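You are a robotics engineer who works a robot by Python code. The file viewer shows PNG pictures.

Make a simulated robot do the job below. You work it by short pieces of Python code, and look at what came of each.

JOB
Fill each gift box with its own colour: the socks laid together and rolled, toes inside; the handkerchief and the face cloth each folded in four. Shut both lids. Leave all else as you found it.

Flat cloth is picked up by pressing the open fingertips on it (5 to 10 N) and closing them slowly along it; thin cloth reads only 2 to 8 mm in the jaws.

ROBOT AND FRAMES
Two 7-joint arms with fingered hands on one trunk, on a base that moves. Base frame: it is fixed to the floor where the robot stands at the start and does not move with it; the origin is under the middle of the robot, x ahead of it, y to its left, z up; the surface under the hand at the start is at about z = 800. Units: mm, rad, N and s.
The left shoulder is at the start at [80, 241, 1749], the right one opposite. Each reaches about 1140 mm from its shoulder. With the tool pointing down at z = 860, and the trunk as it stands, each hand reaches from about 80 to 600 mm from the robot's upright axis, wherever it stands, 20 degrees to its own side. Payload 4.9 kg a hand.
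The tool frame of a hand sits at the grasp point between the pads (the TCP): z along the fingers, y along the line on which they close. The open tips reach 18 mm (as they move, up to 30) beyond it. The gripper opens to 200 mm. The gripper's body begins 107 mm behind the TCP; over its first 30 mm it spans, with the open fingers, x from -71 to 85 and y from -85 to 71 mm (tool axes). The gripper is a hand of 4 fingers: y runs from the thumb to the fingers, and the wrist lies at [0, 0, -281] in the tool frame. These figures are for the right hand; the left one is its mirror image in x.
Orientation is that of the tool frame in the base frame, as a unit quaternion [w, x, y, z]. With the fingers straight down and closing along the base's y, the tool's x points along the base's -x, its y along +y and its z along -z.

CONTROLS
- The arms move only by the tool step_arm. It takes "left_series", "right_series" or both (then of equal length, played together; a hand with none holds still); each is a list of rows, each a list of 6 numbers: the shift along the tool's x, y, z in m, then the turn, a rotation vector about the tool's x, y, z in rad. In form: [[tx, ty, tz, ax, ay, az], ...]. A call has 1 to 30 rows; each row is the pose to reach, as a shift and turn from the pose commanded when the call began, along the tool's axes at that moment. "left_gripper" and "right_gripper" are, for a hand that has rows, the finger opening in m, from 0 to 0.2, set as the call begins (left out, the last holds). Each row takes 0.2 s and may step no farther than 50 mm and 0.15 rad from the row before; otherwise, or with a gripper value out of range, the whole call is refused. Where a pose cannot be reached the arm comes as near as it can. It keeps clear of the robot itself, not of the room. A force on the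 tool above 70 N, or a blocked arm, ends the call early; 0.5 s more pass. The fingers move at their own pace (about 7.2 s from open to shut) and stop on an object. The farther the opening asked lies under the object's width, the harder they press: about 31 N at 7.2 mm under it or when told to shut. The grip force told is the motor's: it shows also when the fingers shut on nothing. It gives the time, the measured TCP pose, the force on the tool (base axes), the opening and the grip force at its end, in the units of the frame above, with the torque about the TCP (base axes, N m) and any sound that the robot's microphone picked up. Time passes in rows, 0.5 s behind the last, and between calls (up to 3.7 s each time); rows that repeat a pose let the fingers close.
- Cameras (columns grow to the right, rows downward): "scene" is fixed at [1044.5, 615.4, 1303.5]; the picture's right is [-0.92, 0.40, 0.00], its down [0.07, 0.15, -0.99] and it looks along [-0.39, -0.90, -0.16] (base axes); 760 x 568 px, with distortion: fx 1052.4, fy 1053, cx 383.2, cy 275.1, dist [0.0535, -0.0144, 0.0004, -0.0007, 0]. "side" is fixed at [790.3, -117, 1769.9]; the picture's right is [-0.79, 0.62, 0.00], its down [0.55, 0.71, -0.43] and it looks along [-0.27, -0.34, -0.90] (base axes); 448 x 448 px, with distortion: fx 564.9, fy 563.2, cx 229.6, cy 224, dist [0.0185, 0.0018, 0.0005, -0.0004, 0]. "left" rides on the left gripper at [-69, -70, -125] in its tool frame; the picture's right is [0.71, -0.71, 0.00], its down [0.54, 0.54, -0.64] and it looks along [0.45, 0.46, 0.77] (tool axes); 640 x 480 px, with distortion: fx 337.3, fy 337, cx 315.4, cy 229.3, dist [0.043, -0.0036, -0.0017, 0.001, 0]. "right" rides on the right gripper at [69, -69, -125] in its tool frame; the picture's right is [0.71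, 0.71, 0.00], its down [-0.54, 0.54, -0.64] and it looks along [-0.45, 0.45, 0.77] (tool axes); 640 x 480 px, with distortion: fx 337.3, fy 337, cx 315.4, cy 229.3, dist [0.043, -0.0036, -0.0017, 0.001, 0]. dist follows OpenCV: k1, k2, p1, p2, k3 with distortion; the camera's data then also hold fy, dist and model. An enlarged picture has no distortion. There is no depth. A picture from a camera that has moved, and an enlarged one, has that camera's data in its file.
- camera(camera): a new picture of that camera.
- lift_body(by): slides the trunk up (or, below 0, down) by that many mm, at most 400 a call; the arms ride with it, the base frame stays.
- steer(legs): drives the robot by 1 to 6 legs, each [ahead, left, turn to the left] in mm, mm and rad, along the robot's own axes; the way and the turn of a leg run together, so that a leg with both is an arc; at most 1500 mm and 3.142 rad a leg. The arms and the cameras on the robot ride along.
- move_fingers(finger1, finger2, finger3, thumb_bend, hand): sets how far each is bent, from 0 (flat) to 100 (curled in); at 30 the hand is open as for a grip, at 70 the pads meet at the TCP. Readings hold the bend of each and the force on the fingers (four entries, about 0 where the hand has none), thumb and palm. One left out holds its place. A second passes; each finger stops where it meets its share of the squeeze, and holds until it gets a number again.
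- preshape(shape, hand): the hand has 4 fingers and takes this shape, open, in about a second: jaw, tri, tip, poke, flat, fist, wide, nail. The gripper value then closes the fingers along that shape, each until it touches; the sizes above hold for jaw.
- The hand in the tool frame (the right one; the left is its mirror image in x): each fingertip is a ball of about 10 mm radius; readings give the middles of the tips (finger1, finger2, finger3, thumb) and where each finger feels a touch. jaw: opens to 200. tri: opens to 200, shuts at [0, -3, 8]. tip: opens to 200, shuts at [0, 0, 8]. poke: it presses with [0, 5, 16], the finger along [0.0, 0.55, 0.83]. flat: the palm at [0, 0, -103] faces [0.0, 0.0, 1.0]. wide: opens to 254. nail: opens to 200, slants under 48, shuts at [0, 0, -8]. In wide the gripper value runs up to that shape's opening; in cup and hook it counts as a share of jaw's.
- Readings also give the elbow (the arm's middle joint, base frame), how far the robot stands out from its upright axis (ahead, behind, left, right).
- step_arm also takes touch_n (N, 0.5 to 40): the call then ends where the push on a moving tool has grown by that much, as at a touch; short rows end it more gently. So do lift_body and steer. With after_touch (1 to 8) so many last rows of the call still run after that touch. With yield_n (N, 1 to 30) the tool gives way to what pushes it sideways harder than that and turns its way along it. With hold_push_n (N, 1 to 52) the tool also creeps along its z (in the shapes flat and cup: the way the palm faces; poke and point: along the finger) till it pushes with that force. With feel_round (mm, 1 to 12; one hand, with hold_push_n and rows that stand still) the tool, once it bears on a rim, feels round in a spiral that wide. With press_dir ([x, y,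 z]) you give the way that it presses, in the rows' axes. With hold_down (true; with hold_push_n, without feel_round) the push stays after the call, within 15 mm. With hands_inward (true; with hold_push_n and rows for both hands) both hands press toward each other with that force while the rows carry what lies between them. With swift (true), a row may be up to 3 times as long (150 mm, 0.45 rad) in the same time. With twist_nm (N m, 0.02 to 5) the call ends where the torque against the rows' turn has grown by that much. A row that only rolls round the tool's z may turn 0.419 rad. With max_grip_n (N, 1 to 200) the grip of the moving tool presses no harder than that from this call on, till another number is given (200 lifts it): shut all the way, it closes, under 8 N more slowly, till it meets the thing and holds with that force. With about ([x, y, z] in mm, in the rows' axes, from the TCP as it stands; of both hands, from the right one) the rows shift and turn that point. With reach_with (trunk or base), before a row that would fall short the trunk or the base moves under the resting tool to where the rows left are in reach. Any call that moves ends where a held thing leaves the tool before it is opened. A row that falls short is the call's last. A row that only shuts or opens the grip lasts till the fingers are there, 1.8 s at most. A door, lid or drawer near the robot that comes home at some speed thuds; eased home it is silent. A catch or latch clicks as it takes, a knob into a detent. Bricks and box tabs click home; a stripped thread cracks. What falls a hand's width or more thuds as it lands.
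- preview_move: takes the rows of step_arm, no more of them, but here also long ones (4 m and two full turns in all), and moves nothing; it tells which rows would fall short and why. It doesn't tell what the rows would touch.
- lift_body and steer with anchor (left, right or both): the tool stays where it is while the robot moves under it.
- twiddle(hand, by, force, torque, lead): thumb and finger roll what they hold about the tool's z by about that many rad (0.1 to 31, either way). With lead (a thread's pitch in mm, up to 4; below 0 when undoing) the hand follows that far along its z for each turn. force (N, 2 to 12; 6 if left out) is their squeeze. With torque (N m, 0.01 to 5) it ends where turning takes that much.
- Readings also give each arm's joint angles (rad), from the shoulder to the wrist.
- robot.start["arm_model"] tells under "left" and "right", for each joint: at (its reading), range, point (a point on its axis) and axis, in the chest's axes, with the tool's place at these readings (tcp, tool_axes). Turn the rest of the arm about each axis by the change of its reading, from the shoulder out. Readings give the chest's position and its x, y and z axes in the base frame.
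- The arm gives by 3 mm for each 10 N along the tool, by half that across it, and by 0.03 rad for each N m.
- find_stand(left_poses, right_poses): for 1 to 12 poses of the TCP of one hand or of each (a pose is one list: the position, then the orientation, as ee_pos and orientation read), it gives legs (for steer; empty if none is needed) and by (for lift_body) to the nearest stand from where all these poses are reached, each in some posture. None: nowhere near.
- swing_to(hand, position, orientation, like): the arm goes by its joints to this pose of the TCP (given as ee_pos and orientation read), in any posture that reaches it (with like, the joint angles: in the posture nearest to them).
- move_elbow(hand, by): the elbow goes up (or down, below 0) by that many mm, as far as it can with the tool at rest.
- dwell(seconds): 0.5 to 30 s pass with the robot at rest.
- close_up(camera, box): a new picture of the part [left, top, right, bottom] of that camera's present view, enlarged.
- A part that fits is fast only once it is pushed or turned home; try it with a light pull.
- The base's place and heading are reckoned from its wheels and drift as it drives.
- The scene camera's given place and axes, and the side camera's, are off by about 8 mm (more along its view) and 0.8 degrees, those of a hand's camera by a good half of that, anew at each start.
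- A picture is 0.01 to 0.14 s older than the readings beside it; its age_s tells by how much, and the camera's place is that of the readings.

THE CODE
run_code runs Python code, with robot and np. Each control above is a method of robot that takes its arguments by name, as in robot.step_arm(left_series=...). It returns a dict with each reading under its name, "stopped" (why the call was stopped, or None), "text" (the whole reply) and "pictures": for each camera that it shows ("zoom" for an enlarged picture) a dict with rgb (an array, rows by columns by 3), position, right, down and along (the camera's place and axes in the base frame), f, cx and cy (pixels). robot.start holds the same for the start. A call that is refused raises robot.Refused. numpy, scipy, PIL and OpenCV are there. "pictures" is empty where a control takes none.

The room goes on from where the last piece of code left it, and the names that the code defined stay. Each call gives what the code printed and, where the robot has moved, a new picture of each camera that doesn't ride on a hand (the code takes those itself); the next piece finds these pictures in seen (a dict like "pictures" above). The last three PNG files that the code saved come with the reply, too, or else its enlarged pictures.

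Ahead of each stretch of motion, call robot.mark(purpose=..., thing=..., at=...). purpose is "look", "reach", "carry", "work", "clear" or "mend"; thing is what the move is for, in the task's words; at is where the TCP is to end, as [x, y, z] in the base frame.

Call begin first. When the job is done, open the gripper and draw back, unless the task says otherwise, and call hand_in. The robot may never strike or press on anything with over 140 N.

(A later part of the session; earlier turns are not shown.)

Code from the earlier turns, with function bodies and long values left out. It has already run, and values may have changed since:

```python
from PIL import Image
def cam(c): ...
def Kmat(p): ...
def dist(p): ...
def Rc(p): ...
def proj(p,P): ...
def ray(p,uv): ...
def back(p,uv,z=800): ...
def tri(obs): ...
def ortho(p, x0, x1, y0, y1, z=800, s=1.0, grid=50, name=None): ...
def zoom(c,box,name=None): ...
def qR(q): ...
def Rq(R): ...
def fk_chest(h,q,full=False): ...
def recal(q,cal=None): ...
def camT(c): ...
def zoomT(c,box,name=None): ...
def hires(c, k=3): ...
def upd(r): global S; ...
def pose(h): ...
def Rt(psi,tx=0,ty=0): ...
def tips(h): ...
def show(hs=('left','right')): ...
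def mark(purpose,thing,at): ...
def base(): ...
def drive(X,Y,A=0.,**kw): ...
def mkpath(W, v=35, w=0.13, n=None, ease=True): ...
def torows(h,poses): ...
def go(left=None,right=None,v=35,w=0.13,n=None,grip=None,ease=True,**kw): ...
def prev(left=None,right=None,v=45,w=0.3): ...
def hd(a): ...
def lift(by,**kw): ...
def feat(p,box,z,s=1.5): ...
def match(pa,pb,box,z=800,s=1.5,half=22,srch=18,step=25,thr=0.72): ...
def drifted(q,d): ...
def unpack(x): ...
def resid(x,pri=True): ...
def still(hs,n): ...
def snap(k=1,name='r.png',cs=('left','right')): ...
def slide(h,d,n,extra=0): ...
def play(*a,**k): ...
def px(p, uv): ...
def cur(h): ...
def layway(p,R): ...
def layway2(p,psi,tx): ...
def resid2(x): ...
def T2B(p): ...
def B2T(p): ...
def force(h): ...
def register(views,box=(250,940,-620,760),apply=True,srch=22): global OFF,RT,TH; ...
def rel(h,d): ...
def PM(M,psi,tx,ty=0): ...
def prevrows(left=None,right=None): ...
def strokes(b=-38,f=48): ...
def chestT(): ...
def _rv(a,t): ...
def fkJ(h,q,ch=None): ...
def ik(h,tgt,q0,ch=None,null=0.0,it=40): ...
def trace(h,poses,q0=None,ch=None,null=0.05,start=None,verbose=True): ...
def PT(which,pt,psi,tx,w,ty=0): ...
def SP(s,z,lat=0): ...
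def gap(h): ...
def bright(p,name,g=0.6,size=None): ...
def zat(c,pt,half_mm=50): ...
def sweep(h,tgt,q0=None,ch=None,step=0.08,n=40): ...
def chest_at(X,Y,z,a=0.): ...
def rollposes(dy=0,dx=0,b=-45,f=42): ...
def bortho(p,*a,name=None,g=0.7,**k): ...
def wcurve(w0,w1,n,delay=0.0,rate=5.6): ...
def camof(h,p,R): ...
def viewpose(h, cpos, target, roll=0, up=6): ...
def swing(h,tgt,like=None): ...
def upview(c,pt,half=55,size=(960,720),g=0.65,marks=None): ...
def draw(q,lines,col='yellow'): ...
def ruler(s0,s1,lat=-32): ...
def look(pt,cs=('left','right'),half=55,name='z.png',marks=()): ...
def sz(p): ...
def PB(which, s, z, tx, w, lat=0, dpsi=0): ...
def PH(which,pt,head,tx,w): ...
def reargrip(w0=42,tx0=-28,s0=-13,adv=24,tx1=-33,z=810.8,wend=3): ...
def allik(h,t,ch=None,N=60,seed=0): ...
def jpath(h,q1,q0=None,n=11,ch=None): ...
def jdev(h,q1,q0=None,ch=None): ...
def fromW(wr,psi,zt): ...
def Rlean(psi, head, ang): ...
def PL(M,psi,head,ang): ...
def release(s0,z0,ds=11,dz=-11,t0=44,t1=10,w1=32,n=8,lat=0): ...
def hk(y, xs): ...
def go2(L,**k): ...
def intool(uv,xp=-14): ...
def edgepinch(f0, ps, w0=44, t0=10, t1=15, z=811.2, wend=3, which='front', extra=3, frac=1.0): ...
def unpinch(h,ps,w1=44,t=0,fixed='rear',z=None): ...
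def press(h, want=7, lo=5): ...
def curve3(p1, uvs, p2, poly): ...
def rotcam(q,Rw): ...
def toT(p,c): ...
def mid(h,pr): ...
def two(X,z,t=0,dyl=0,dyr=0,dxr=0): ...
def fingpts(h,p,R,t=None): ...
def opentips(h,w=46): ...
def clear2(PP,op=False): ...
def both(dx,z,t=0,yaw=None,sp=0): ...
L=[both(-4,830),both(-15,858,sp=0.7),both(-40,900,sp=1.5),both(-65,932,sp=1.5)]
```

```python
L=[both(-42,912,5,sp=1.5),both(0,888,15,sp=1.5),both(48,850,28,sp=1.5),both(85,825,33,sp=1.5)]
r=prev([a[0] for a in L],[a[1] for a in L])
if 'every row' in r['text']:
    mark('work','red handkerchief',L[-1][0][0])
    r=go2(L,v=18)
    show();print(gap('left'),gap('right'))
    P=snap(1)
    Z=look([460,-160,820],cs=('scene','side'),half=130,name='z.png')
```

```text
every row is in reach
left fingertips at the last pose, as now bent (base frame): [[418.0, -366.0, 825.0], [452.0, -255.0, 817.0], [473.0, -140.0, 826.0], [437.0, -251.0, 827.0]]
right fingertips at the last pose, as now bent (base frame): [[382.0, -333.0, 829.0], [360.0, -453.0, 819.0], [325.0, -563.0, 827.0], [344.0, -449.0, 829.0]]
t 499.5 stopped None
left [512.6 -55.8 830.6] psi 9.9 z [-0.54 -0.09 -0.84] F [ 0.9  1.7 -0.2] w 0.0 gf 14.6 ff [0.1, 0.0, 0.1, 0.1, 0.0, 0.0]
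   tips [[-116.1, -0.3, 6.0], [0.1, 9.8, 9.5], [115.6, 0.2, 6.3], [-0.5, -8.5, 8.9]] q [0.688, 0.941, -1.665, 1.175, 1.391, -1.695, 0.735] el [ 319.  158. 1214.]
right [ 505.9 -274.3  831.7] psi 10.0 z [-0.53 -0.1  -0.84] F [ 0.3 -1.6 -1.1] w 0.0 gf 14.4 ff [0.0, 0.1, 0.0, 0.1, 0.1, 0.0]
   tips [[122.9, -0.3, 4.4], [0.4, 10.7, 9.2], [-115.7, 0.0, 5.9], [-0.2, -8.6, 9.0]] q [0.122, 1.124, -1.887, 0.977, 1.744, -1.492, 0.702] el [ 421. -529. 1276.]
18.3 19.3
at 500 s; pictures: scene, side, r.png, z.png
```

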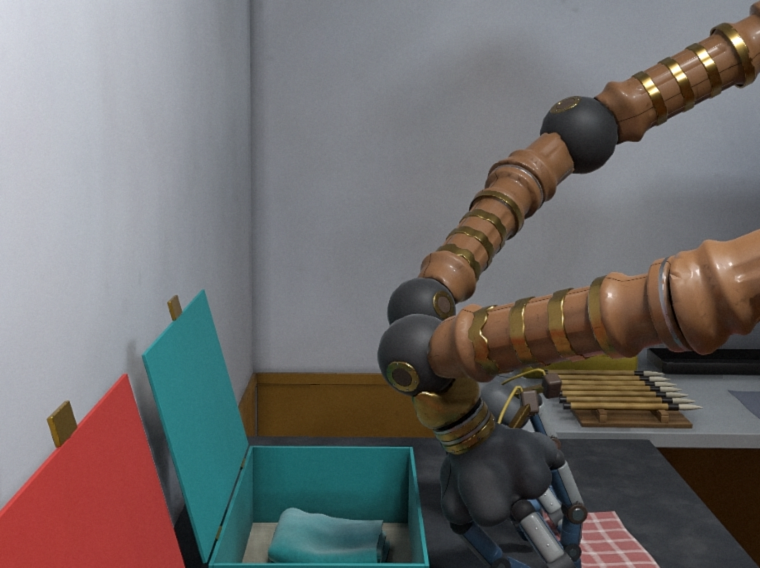

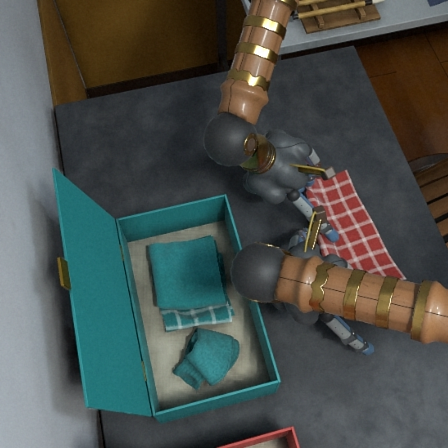

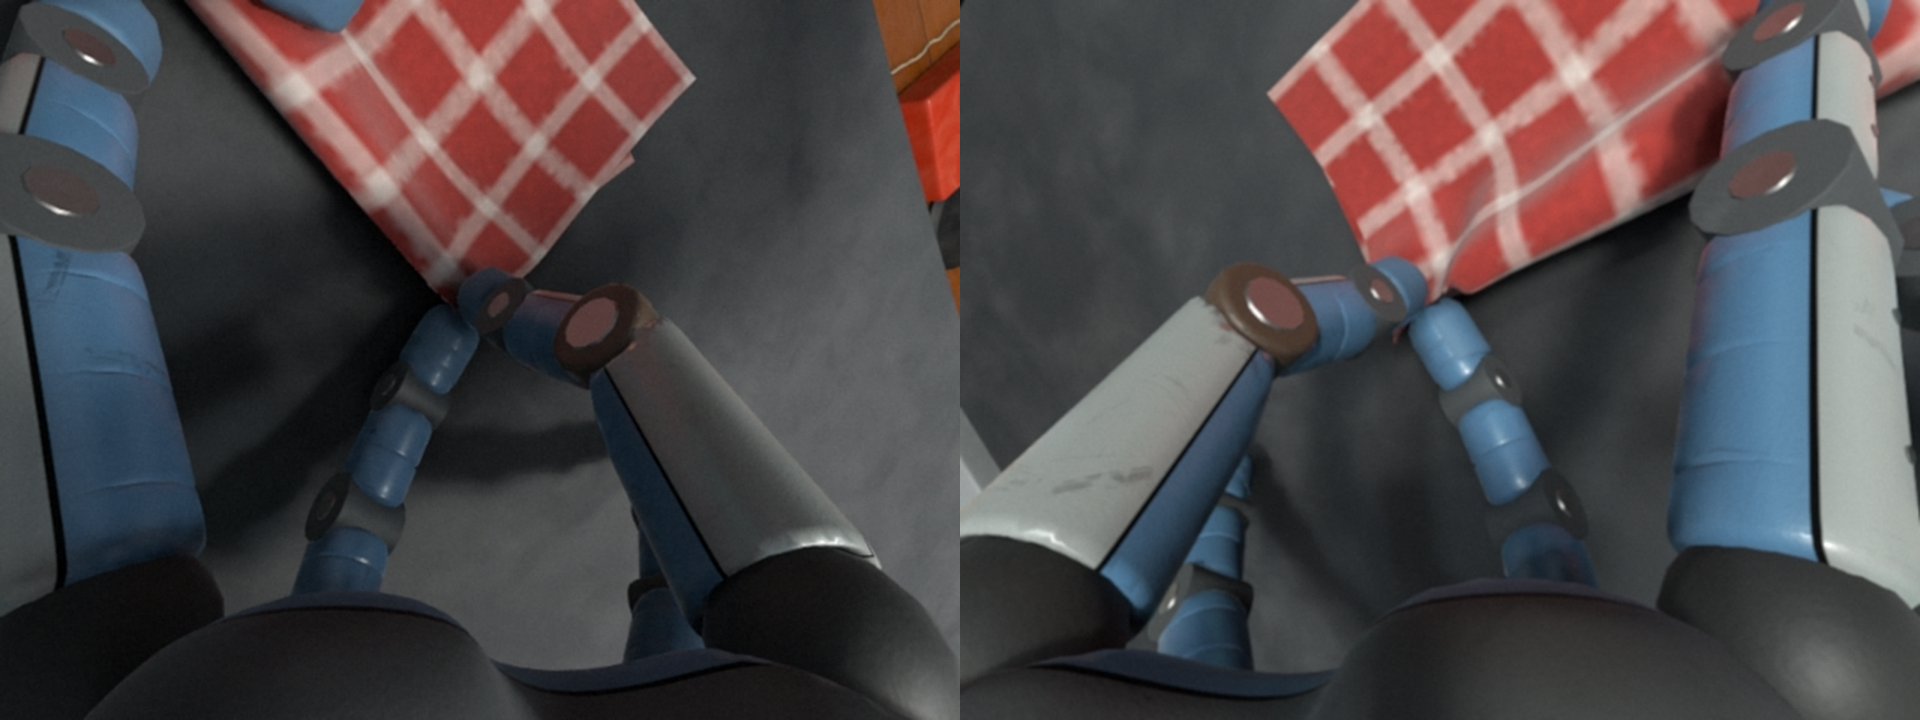

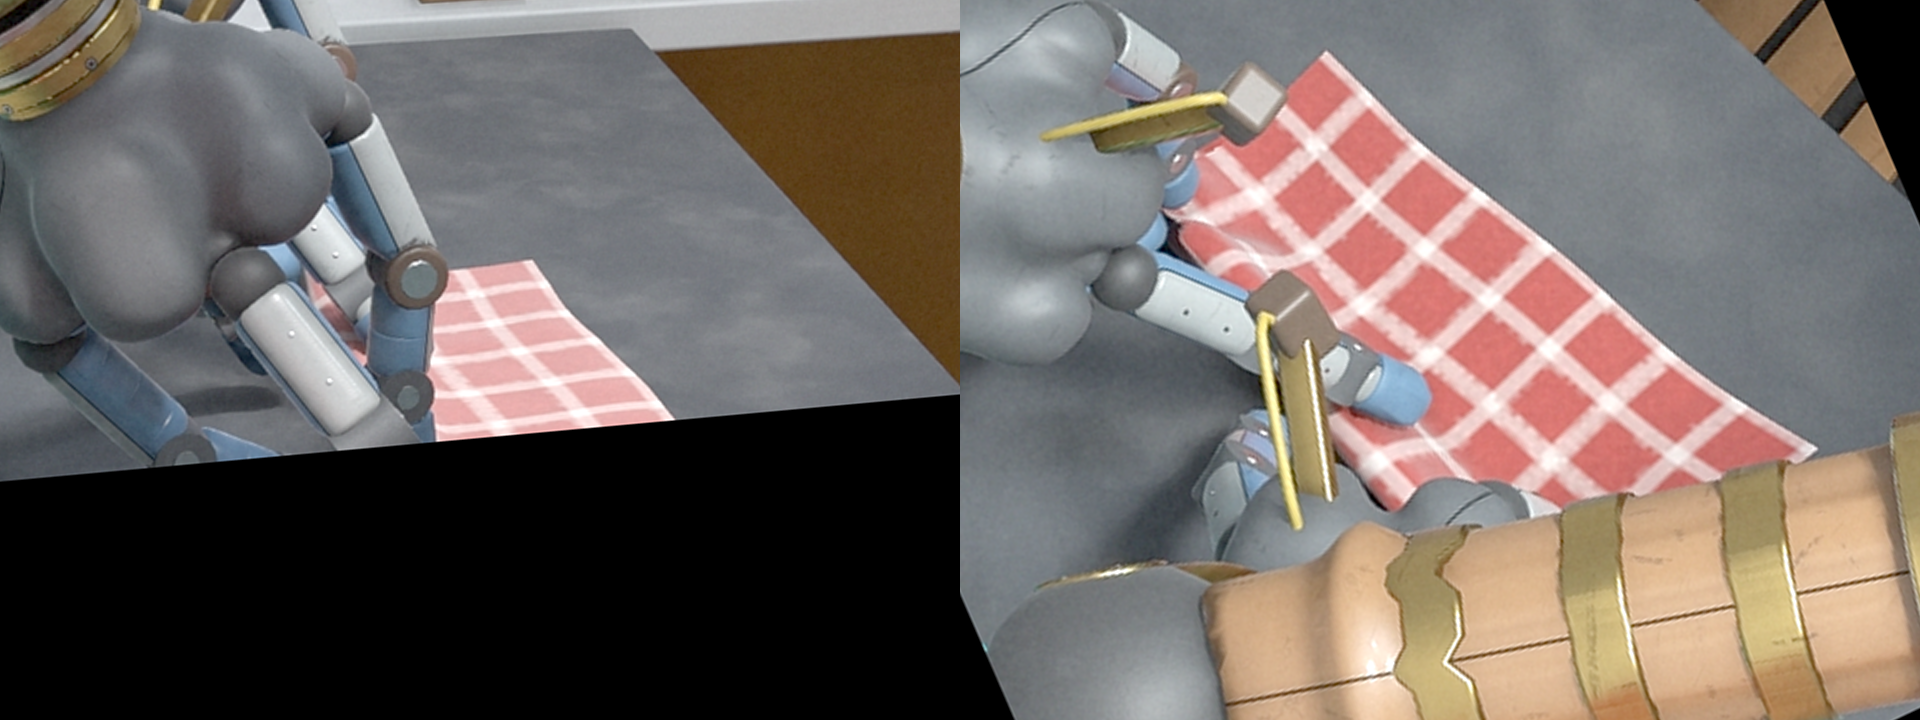

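```python
P=snap(3)
a=bortho(P['left'],360,540,-130,-10,z=801,s=6,grid=20,name='o1.png')
a=bortho(P['right'],360,540,-320,-200,z=801,s=6,grid=20,name='o2.png')
Z=look([425,-35,802],cs=('left',),half=30,name='z.png');Zr=look([410,-285,802],cs=('right',),half=30,name='z.png')
Image.fromarray(np.hstack([Z['left']['rgb'],Zr['right']['rgb']])).save('z.png')
```

```text
at 500 s; pictures: o1.png, o2.png, z.png
```

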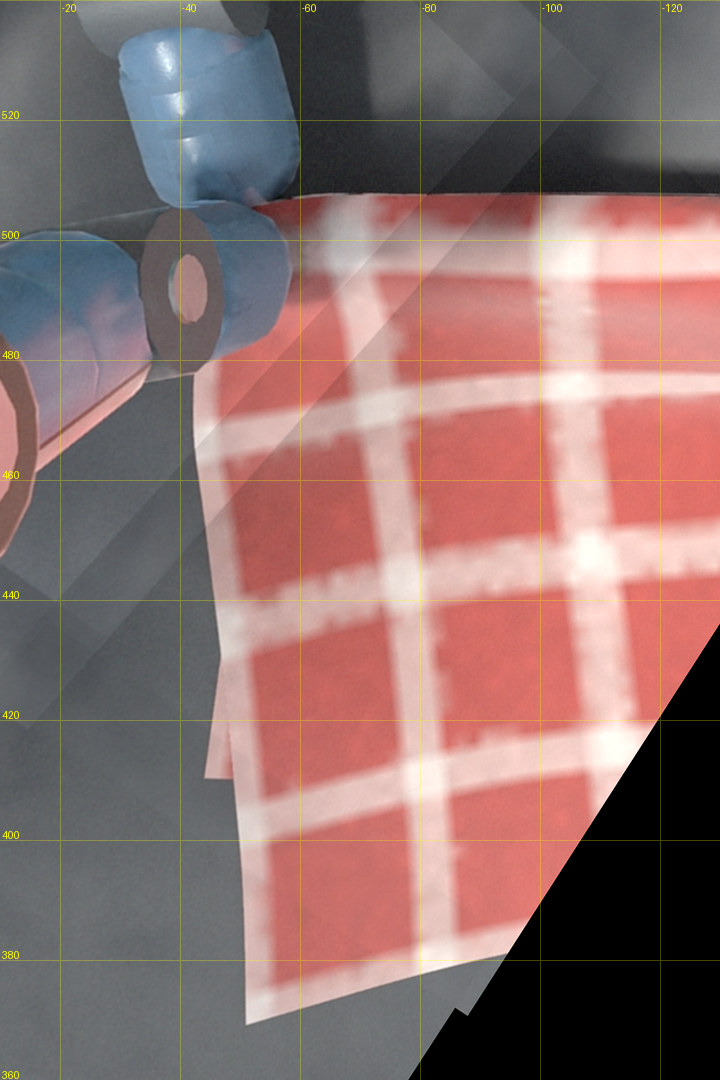

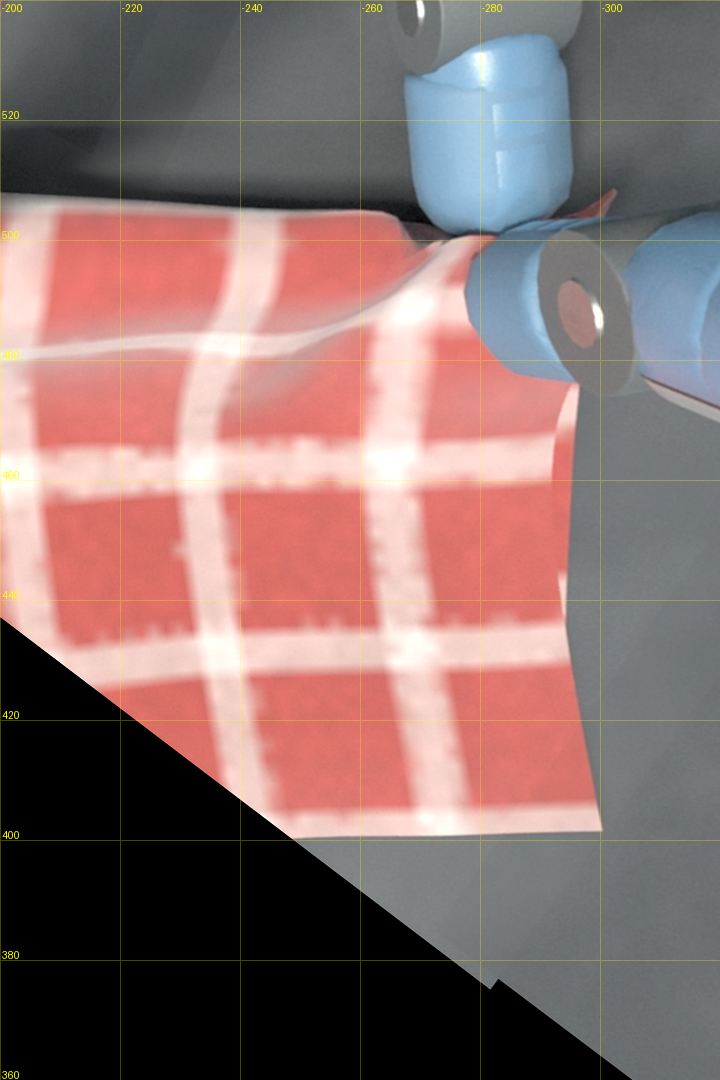

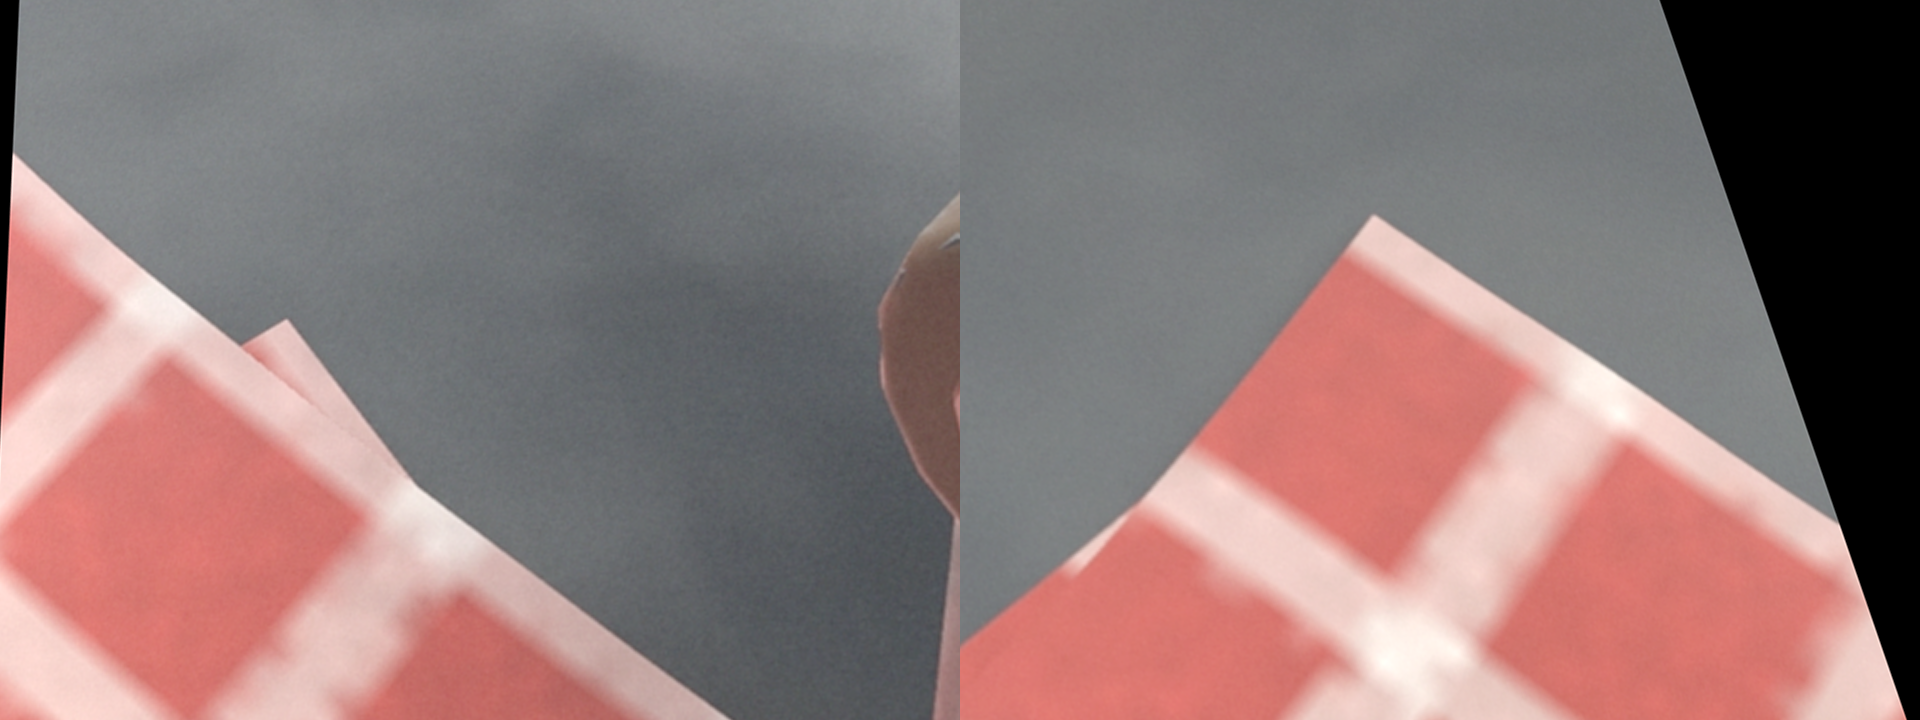

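```python
L=[both(92,825,32,sp=1.5),both(98,826,31,sp=1.5),both(104,836,27,sp=1.5)]
mark('clear','red handkerchief',both(95,880,12)[0][0])
r=go2(L,n=9,ease=False,grip={'left':38,'right':38})
WL=[both(96,872,14,sp=4)[0],PM([440,-56,895],6,3),PM([402,-58,875],5,0)]
WR=[both(96,872,14,sp=4)[1],PM([490,-340,915],10,5),PM([470,-400,935],10,0)]
PP=mkpath({'left':WL,'right':WR},30);print(clear2(PP,True))
if min(clear2(PP,True))>30:
    r=go(WL,WR,v=30)
    show()
    P=snap(3);ps=hires('side',3)
    a=bortho(P['left'],340,560,-160,0,z=801,s=5,grid=20,name='o1.png')
    a=bortho(ps,340,560,-320,0,z=801,s=4,grid=20,name='o2.png')
```

```text
[40, 43, 35, 17, 3, 24, 53, 73, 82]
at 502 s; pictures: scene, side
```

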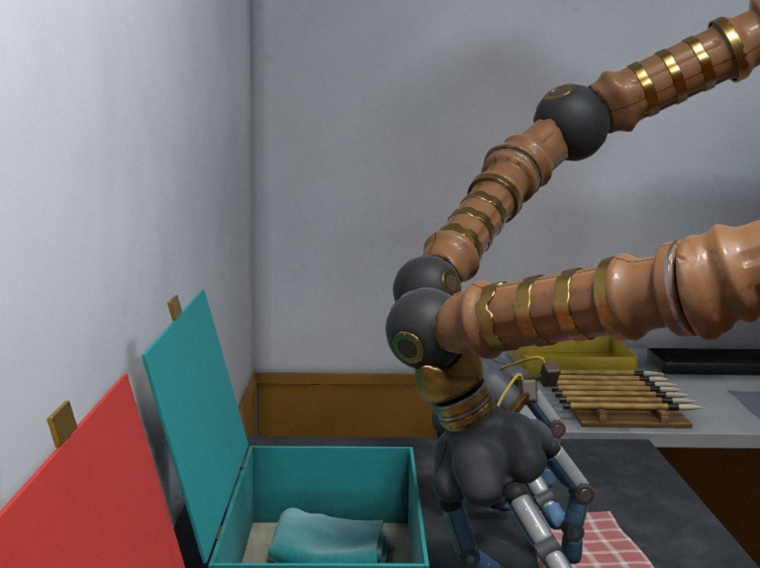

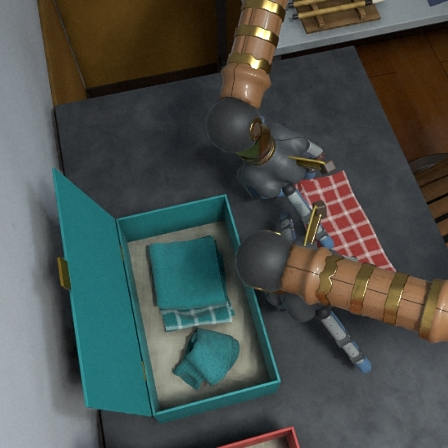

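```python
WL=[both(96,872,14,sp=4)[0],PM([465,-54,893],8,4),PM([402,-58,875],5,0)]
WR=[both(94,872,14,sp=12)[1],PM([455,-360,910],10,5),PM([420,-430,935],10,0)]
PP=mkpath({'left':WL,'right':WR},30);print(clear2(PP,True))
if min(clear2(PP,True))>30:
    r=go(WL,WR,v=30)
    show()
    P=snap(3);ps=hires('side',3)
    a=bortho(P['left'],340,560,-160,0,z=801,s=5,grid=20,name='o1.png')
    a=bortho(ps,340,560,-320,0,z=801,s=4,grid=20,name='o2.png')
```

```text
[40, 45, 50, 55, 58, 60, 67, 82, 96, 103]
t 504.3 stopped None
left [402.5 -59.3 883.7] psi 5.3 z [-0.  0. -1.] F [-0.2  1.2  0.2] w 37.1 gf 0.1 ff [0.0, 0.0, 0.1, 0.0, 0.0, 0.0]
   tips [[-145.8, 0.5, -12.8], [-0.3, 28.4, 7.4], [145.7, 0.3, -13.2], [0.0, -28.6, 8.6]] q [1.206, 0.993, -2.073, 2.117, 0.826, -1.511, 1.171] el [ 178.  288. 1219.]
right [ 420.3 -431.5  943.3] psi 10.2 z [ 0. -0. -1.] F [ 1.7 -0.9  0.6] w 37.4 gf 0.0 ff [0.0, 0.1, 0.1, 0.1, 0.0, 0.0]
   tips [[145.3, -0.3, -12.9], [0.2, 29.7, 7.8], [-145.6, -0.1, -13.5], [-0.2, -29.1, 9.3]] q [0.77, 1.456, -2.162, 2.166, 1.105, -1.166, 1.361] el [ 365. -802. 1406.]
at 504 s; pictures: scene, side, r.png, o1.png, o2.png
```

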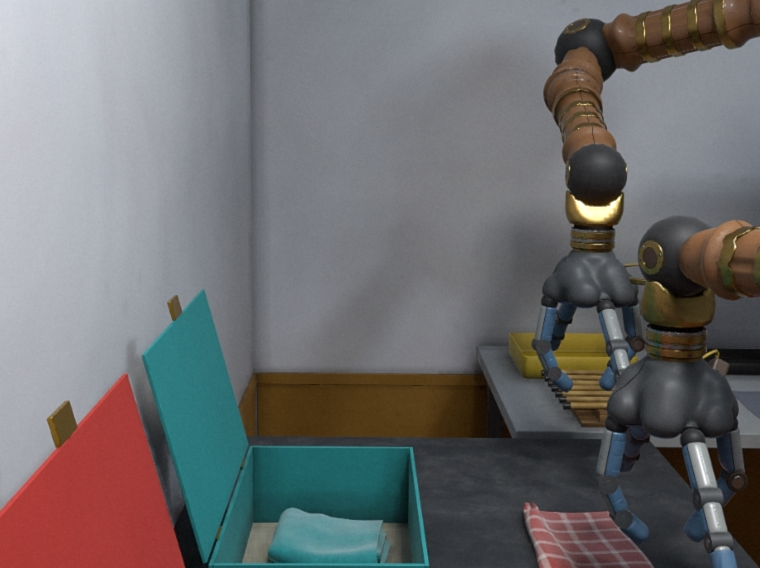

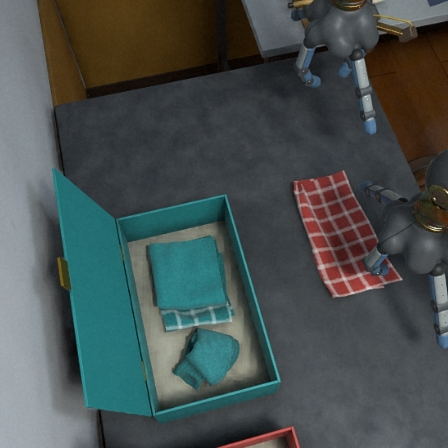

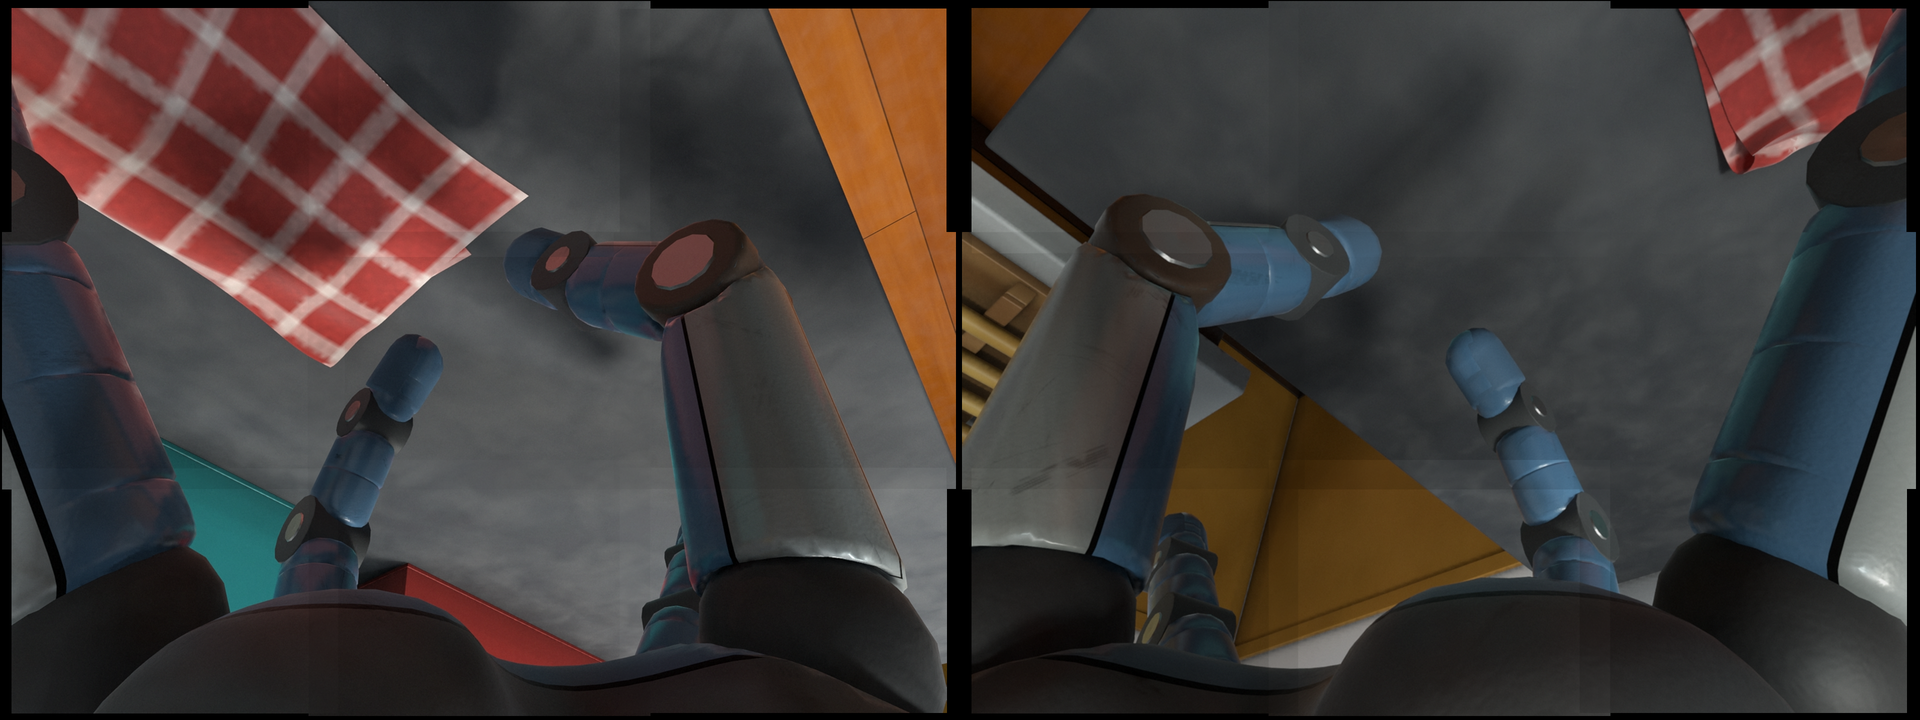

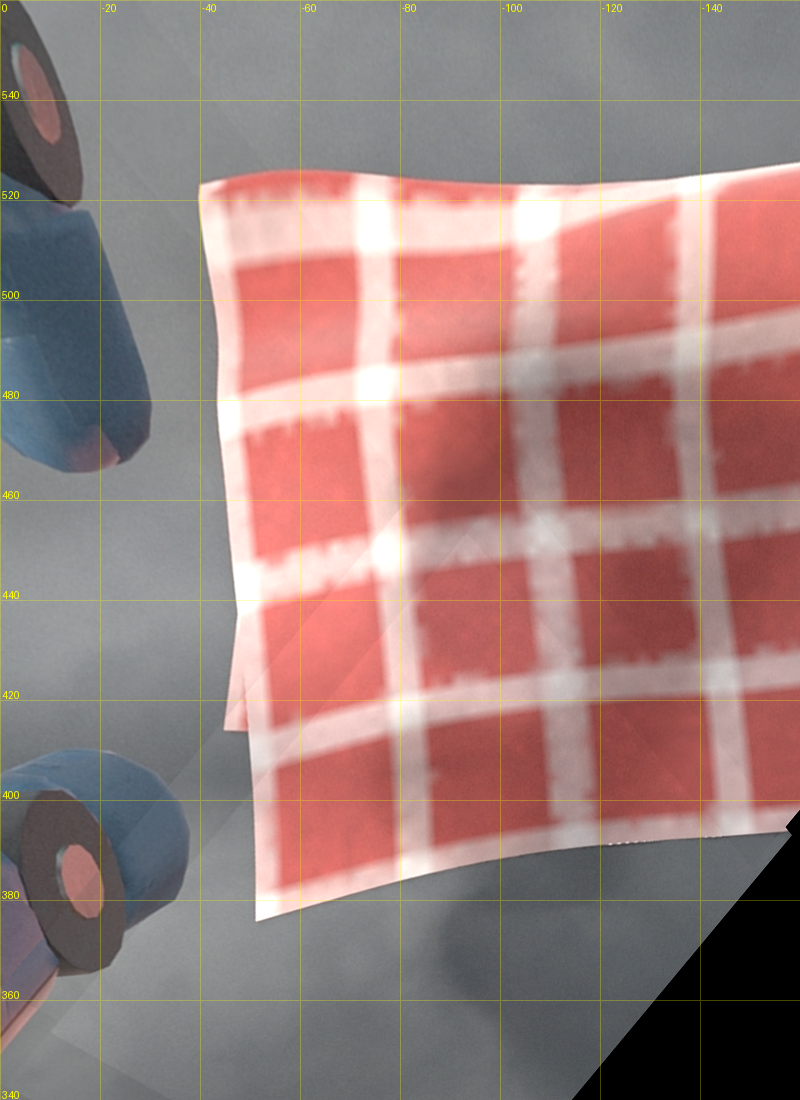

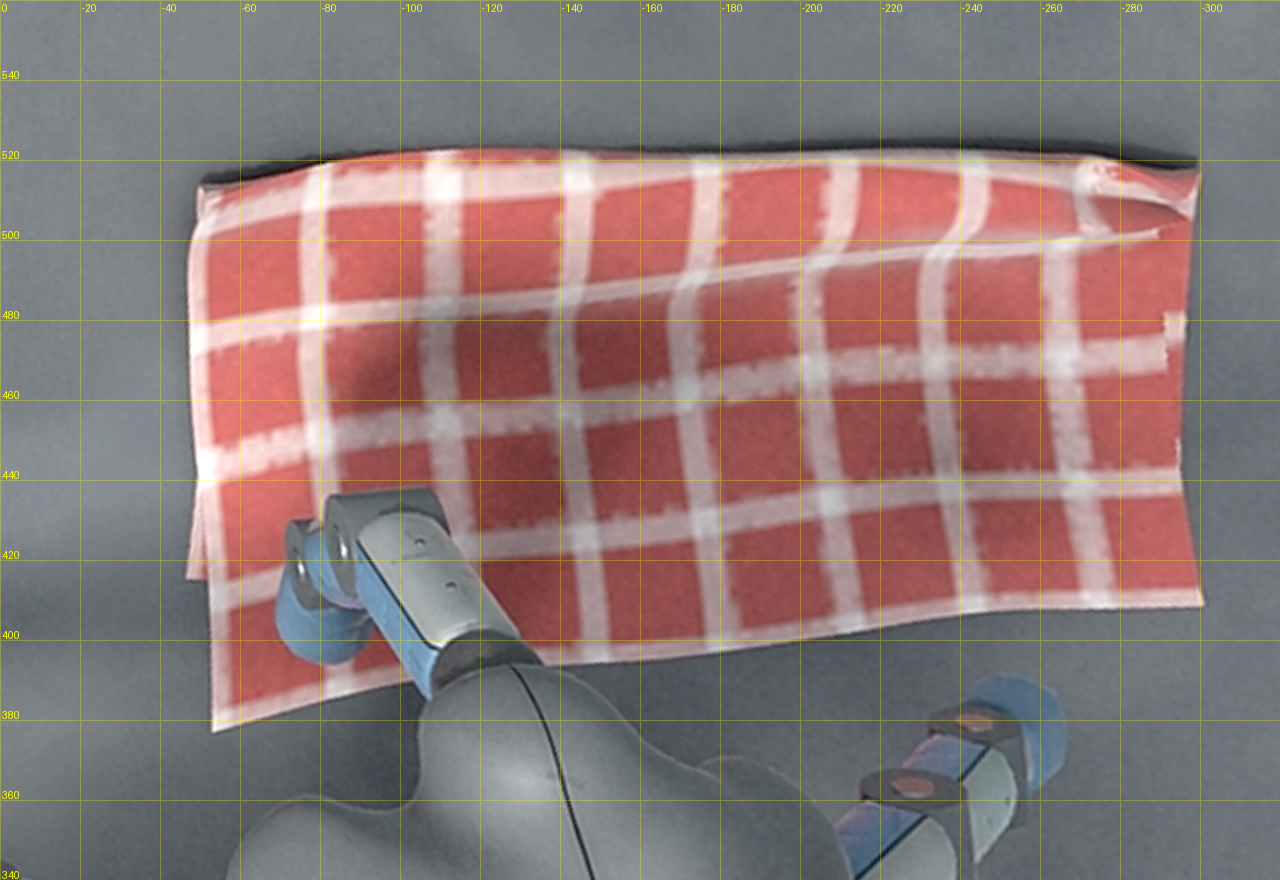

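```python
fL=np.array([386.5,-61,0.]);fR=np.array([414.5,-291,0.]);psL,psR=-40,90.5
EL=edgepinch(fL,psL,37,-2,-2,808.7,which='rear',extra=4);ER=edgepinch(fR,psR,37,-2,-2,808.7,which='rear',extra=4)
up=lambda a,dz:(a[0]+[0,0,dz],a[1])
WL=[PM([405,-70,868],-18,0),up(EL[0],42)]
WR=[PM([416,-340,900],60,0),up(ER[0],42)]
PP=mkpath({'left':WL,'right':WR},30);print(clear2(PP,True), EL[-1][0].round(),ER[-1][0].round())
r=prev(WL+[EL[-1]],WR+[ER[-1]])
if min(clear2(PP,True))>30 and 'every row' in r['text']:
    mark('mend','red handkerchief',WR[-1][0])
    r=go(WL,WR,v=30,w=0.14)
    show()
    P=snap(3)
    a=bortho(P['left'],350,470,-160,-30,z=801,s=7,grid=10,name='o1.png')
    a=bortho(P['right'],380,530,-320,-190,z=801,s=7,grid=10,name='o2.png')
```

```text
[99, 92, 89, 89, 90, 92, 95, 94, 90, 86, 83, 82, 82] [421. -90. 817.] [ 414. -246.  817.]
every row is in reach
left fingertips at the last pose, as now bent (base frame): [[220.0, -313.0, 830.0], [364.0, -275.0, 810.0], [482.0, -183.0, 830.0], [339.0, -223.0, 808.0]]
right fingertips at the last pose, as now bent (base frame): [[149.0, -330.0, 830.0], [294.0, -360.0, 810.0], [417.0, -445.0, 830.0], [272.0, -414.0, 807.0]]
t 507.2 stopped None
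left [409.3 -79.8 859.9] psi -40.1 z [ 0.02 -0.03 -1.  ] F [ 1.  -0.   1.5] w 37.1 gf 0.0 ff [0.1, 0.1, 0.0, 0.1, 0.1, 0.0]
   tips [[-145.8, 0.5, -12.8], [-0.3, 28.4, 7.4], [145.7, 0.3, -13.2], [0.0, -28.6, 8.6]] q [1.059, 1.129, -2.171, 2.075, 0.855, -1.295, 0.543] el [ 237.  288. 1268.]
right [ 414.1 -260.4  859.6] psi 90.5 z [-0.01  0.04 -1.  ] F [ 0.8 -1.4  1.9] w 37.4 gf 0.0 ff [0.1, 0.1, 0.1, 0.1, 0.0, 0.0]
   tips [[145.3, -0.3, -12.9], [0.2, 29.7, 7.8], [-145.6, -0.1, -13.5], [-0.2, -29.1, 9.3]] q [0.267, 1.421, -2.269, 1.885, 1.14, -0.942, 0.237] el [ 453. -604. 1387.]
at 507 s; pictures: scene, side, r.png, o1.png, o2.png
```

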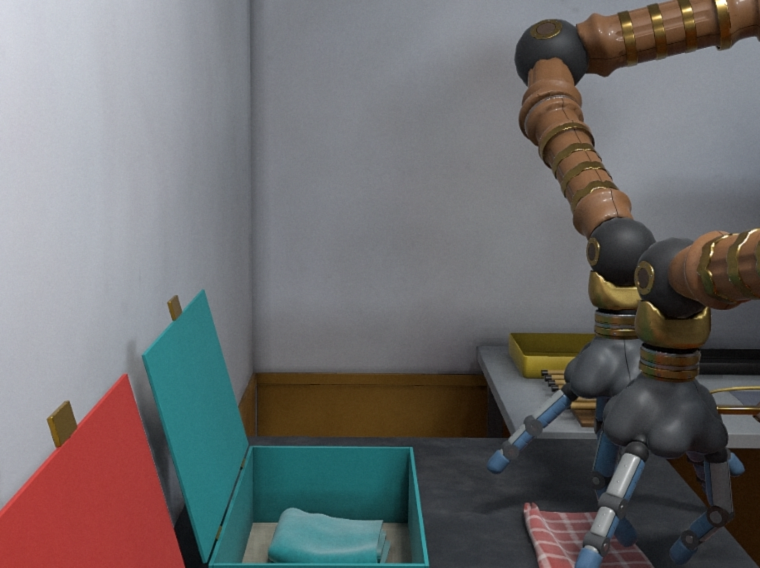

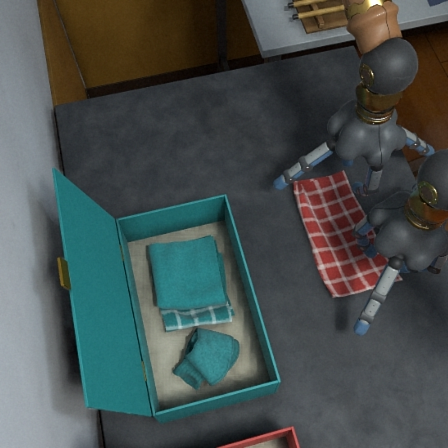

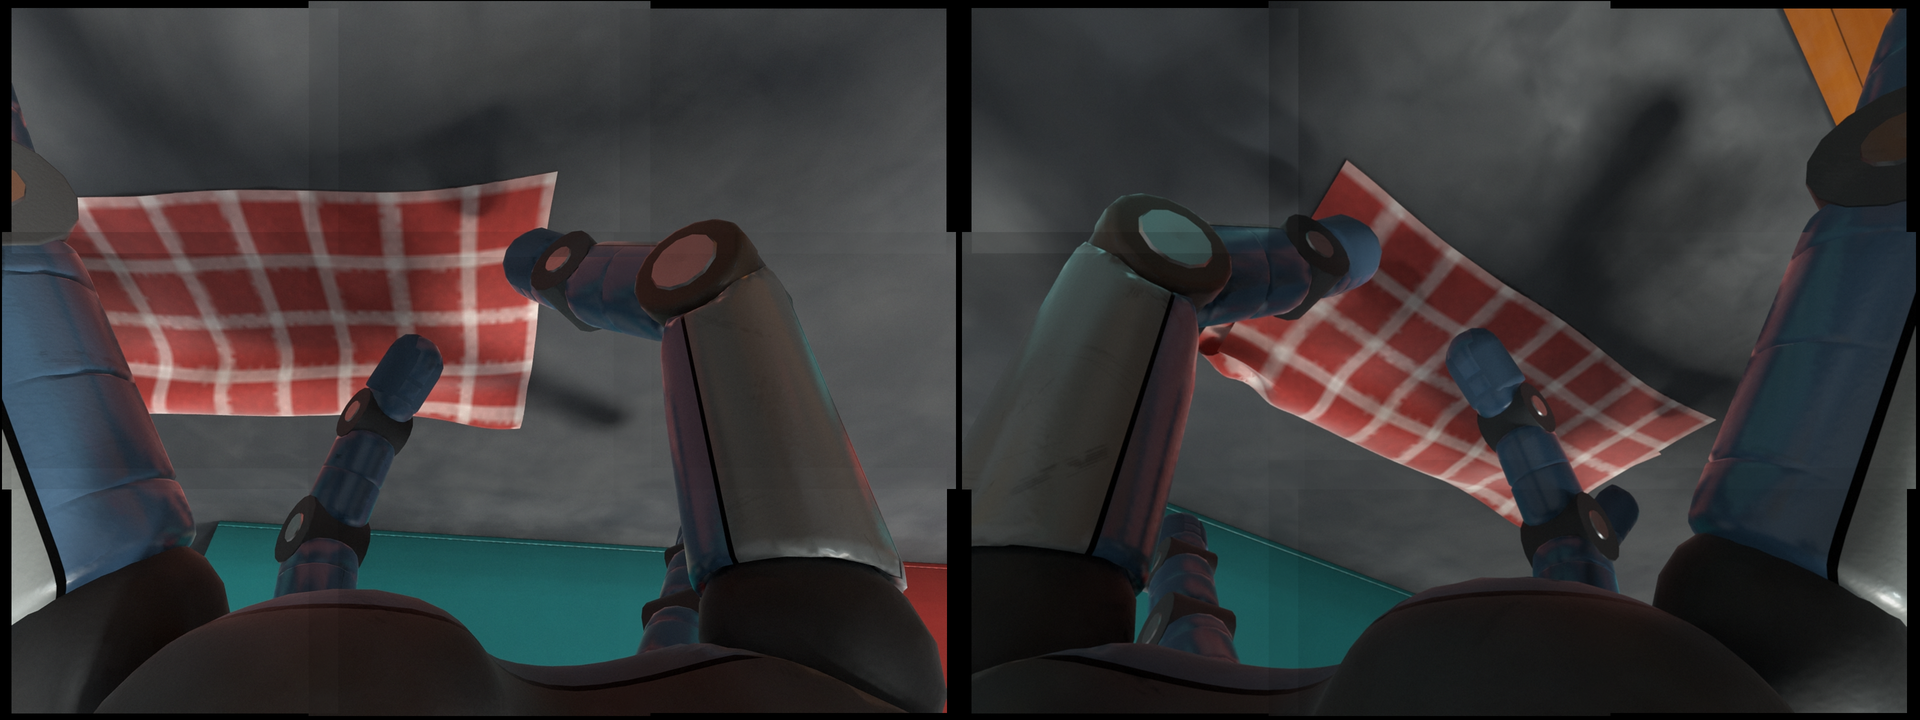

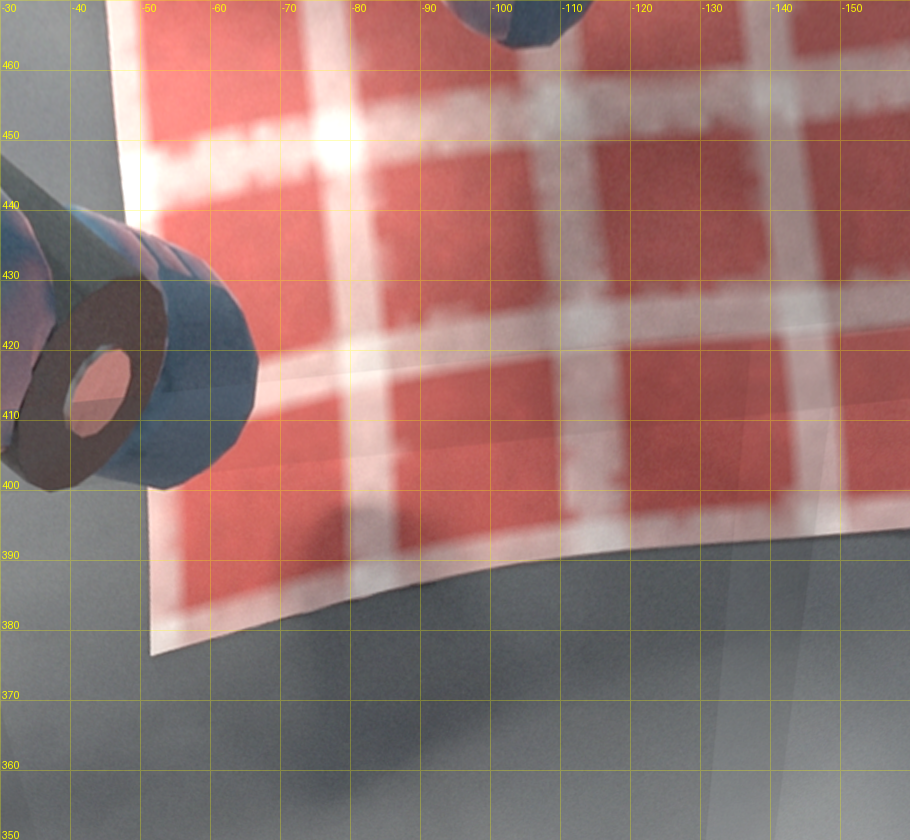

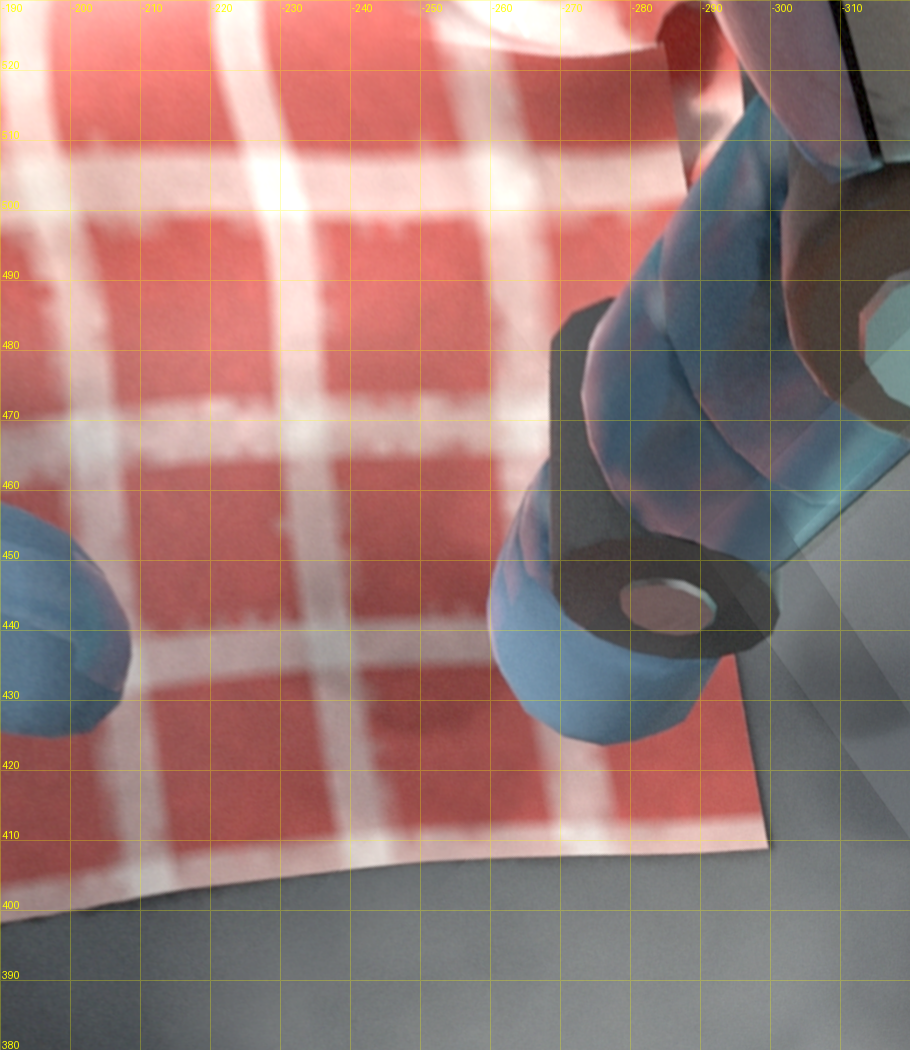

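```python
psR=91.5;fR=np.array([414.3,-291,0.])
EL=edgepinch(fL,psL,37,-2,-2,808.7,which='rear',extra=4);ER=edgepinch(fR,psR,37,-2,-2,808.7,which='rear',extra=4)
r=go([up(EL[0],14),EL[0]],[up(ER[0],14),ER[0]],v=18)
print(force('left'),force('right'),tips('left').round(1),tips('right').round(1))
if min(force('left')[2],force('right')[2])>4.5:
    r=play({'left':EL,'right':ER},{'left':0,'right':0},hold_push_n=7)
    show();print(gap('left'),gap('right'))
    Z=look(pose('left')[0]-[0,0,12],cs=('left',),half=45,name='z.png');Zr=look(pose('right')[0]-[0,0,12],cs=('right',),half=45,name='z.png')
    Image.fromarray(np.hstack([Z['left']['rgb'],Zr['right']['rgb']])).save('z.png')
```

```text
[-1.67859573  1.3387742   9.8       ] [ 2.17668448 -1.22965226  6.9       ] [[ 314.8 -191.4  833.2]
 [ 430.1  -98.3  813.4]
 [ 501.9   32.2  832.4]
 [ 388.4  -62.1  812.2]] [[ 268.2 -265.7  832.6]
 [ 412.6 -231.6  813.2]
 [ 559.  -258.4  833.9]
 [ 414.  -288.3  811.3]]
t 513.0 stopped None
left [421.1 -89.5 819.4] psi -40.0 z [ 0.03 -0.03 -1.  ] F [-1.   1.2  7.8] w 0.0 gf 14.4 ff [0.0, 0.0, 0.1, 0.0, 0.0, 0.0]
   tips [[-115.4, -0.7, 5.9], [-0.5, 14.2, 7.8], [115.4, 0.6, 6.0], [0.7, -2.9, 7.0]] q [1.021, 1.073, -2.187, 1.967, 0.824, -1.246, 0.518] el [ 242.  269. 1246.]
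right [ 413.1 -244.5  819.1] psi 91.4 z [-0.    0.03 -1.  ] F [ 1.8 -0.4  5.4] w 1.8 gf 14.0 ff [0.1, 0.1, 0.0, 0.0, 0.0, 0.1]
   tips [[115.8, 0.0, 6.1], [-0.4, 14.6, 8.8], [-116.5, -0.1, 5.9], [0.0, -2.4, 6.5]] q [0.234, 1.332, -2.272, 1.787, 1.1, -0.939, 0.206] el [ 446. -586. 1348.]
17.2 17.2
at 513 s; pictures: scene, side, z.png
```

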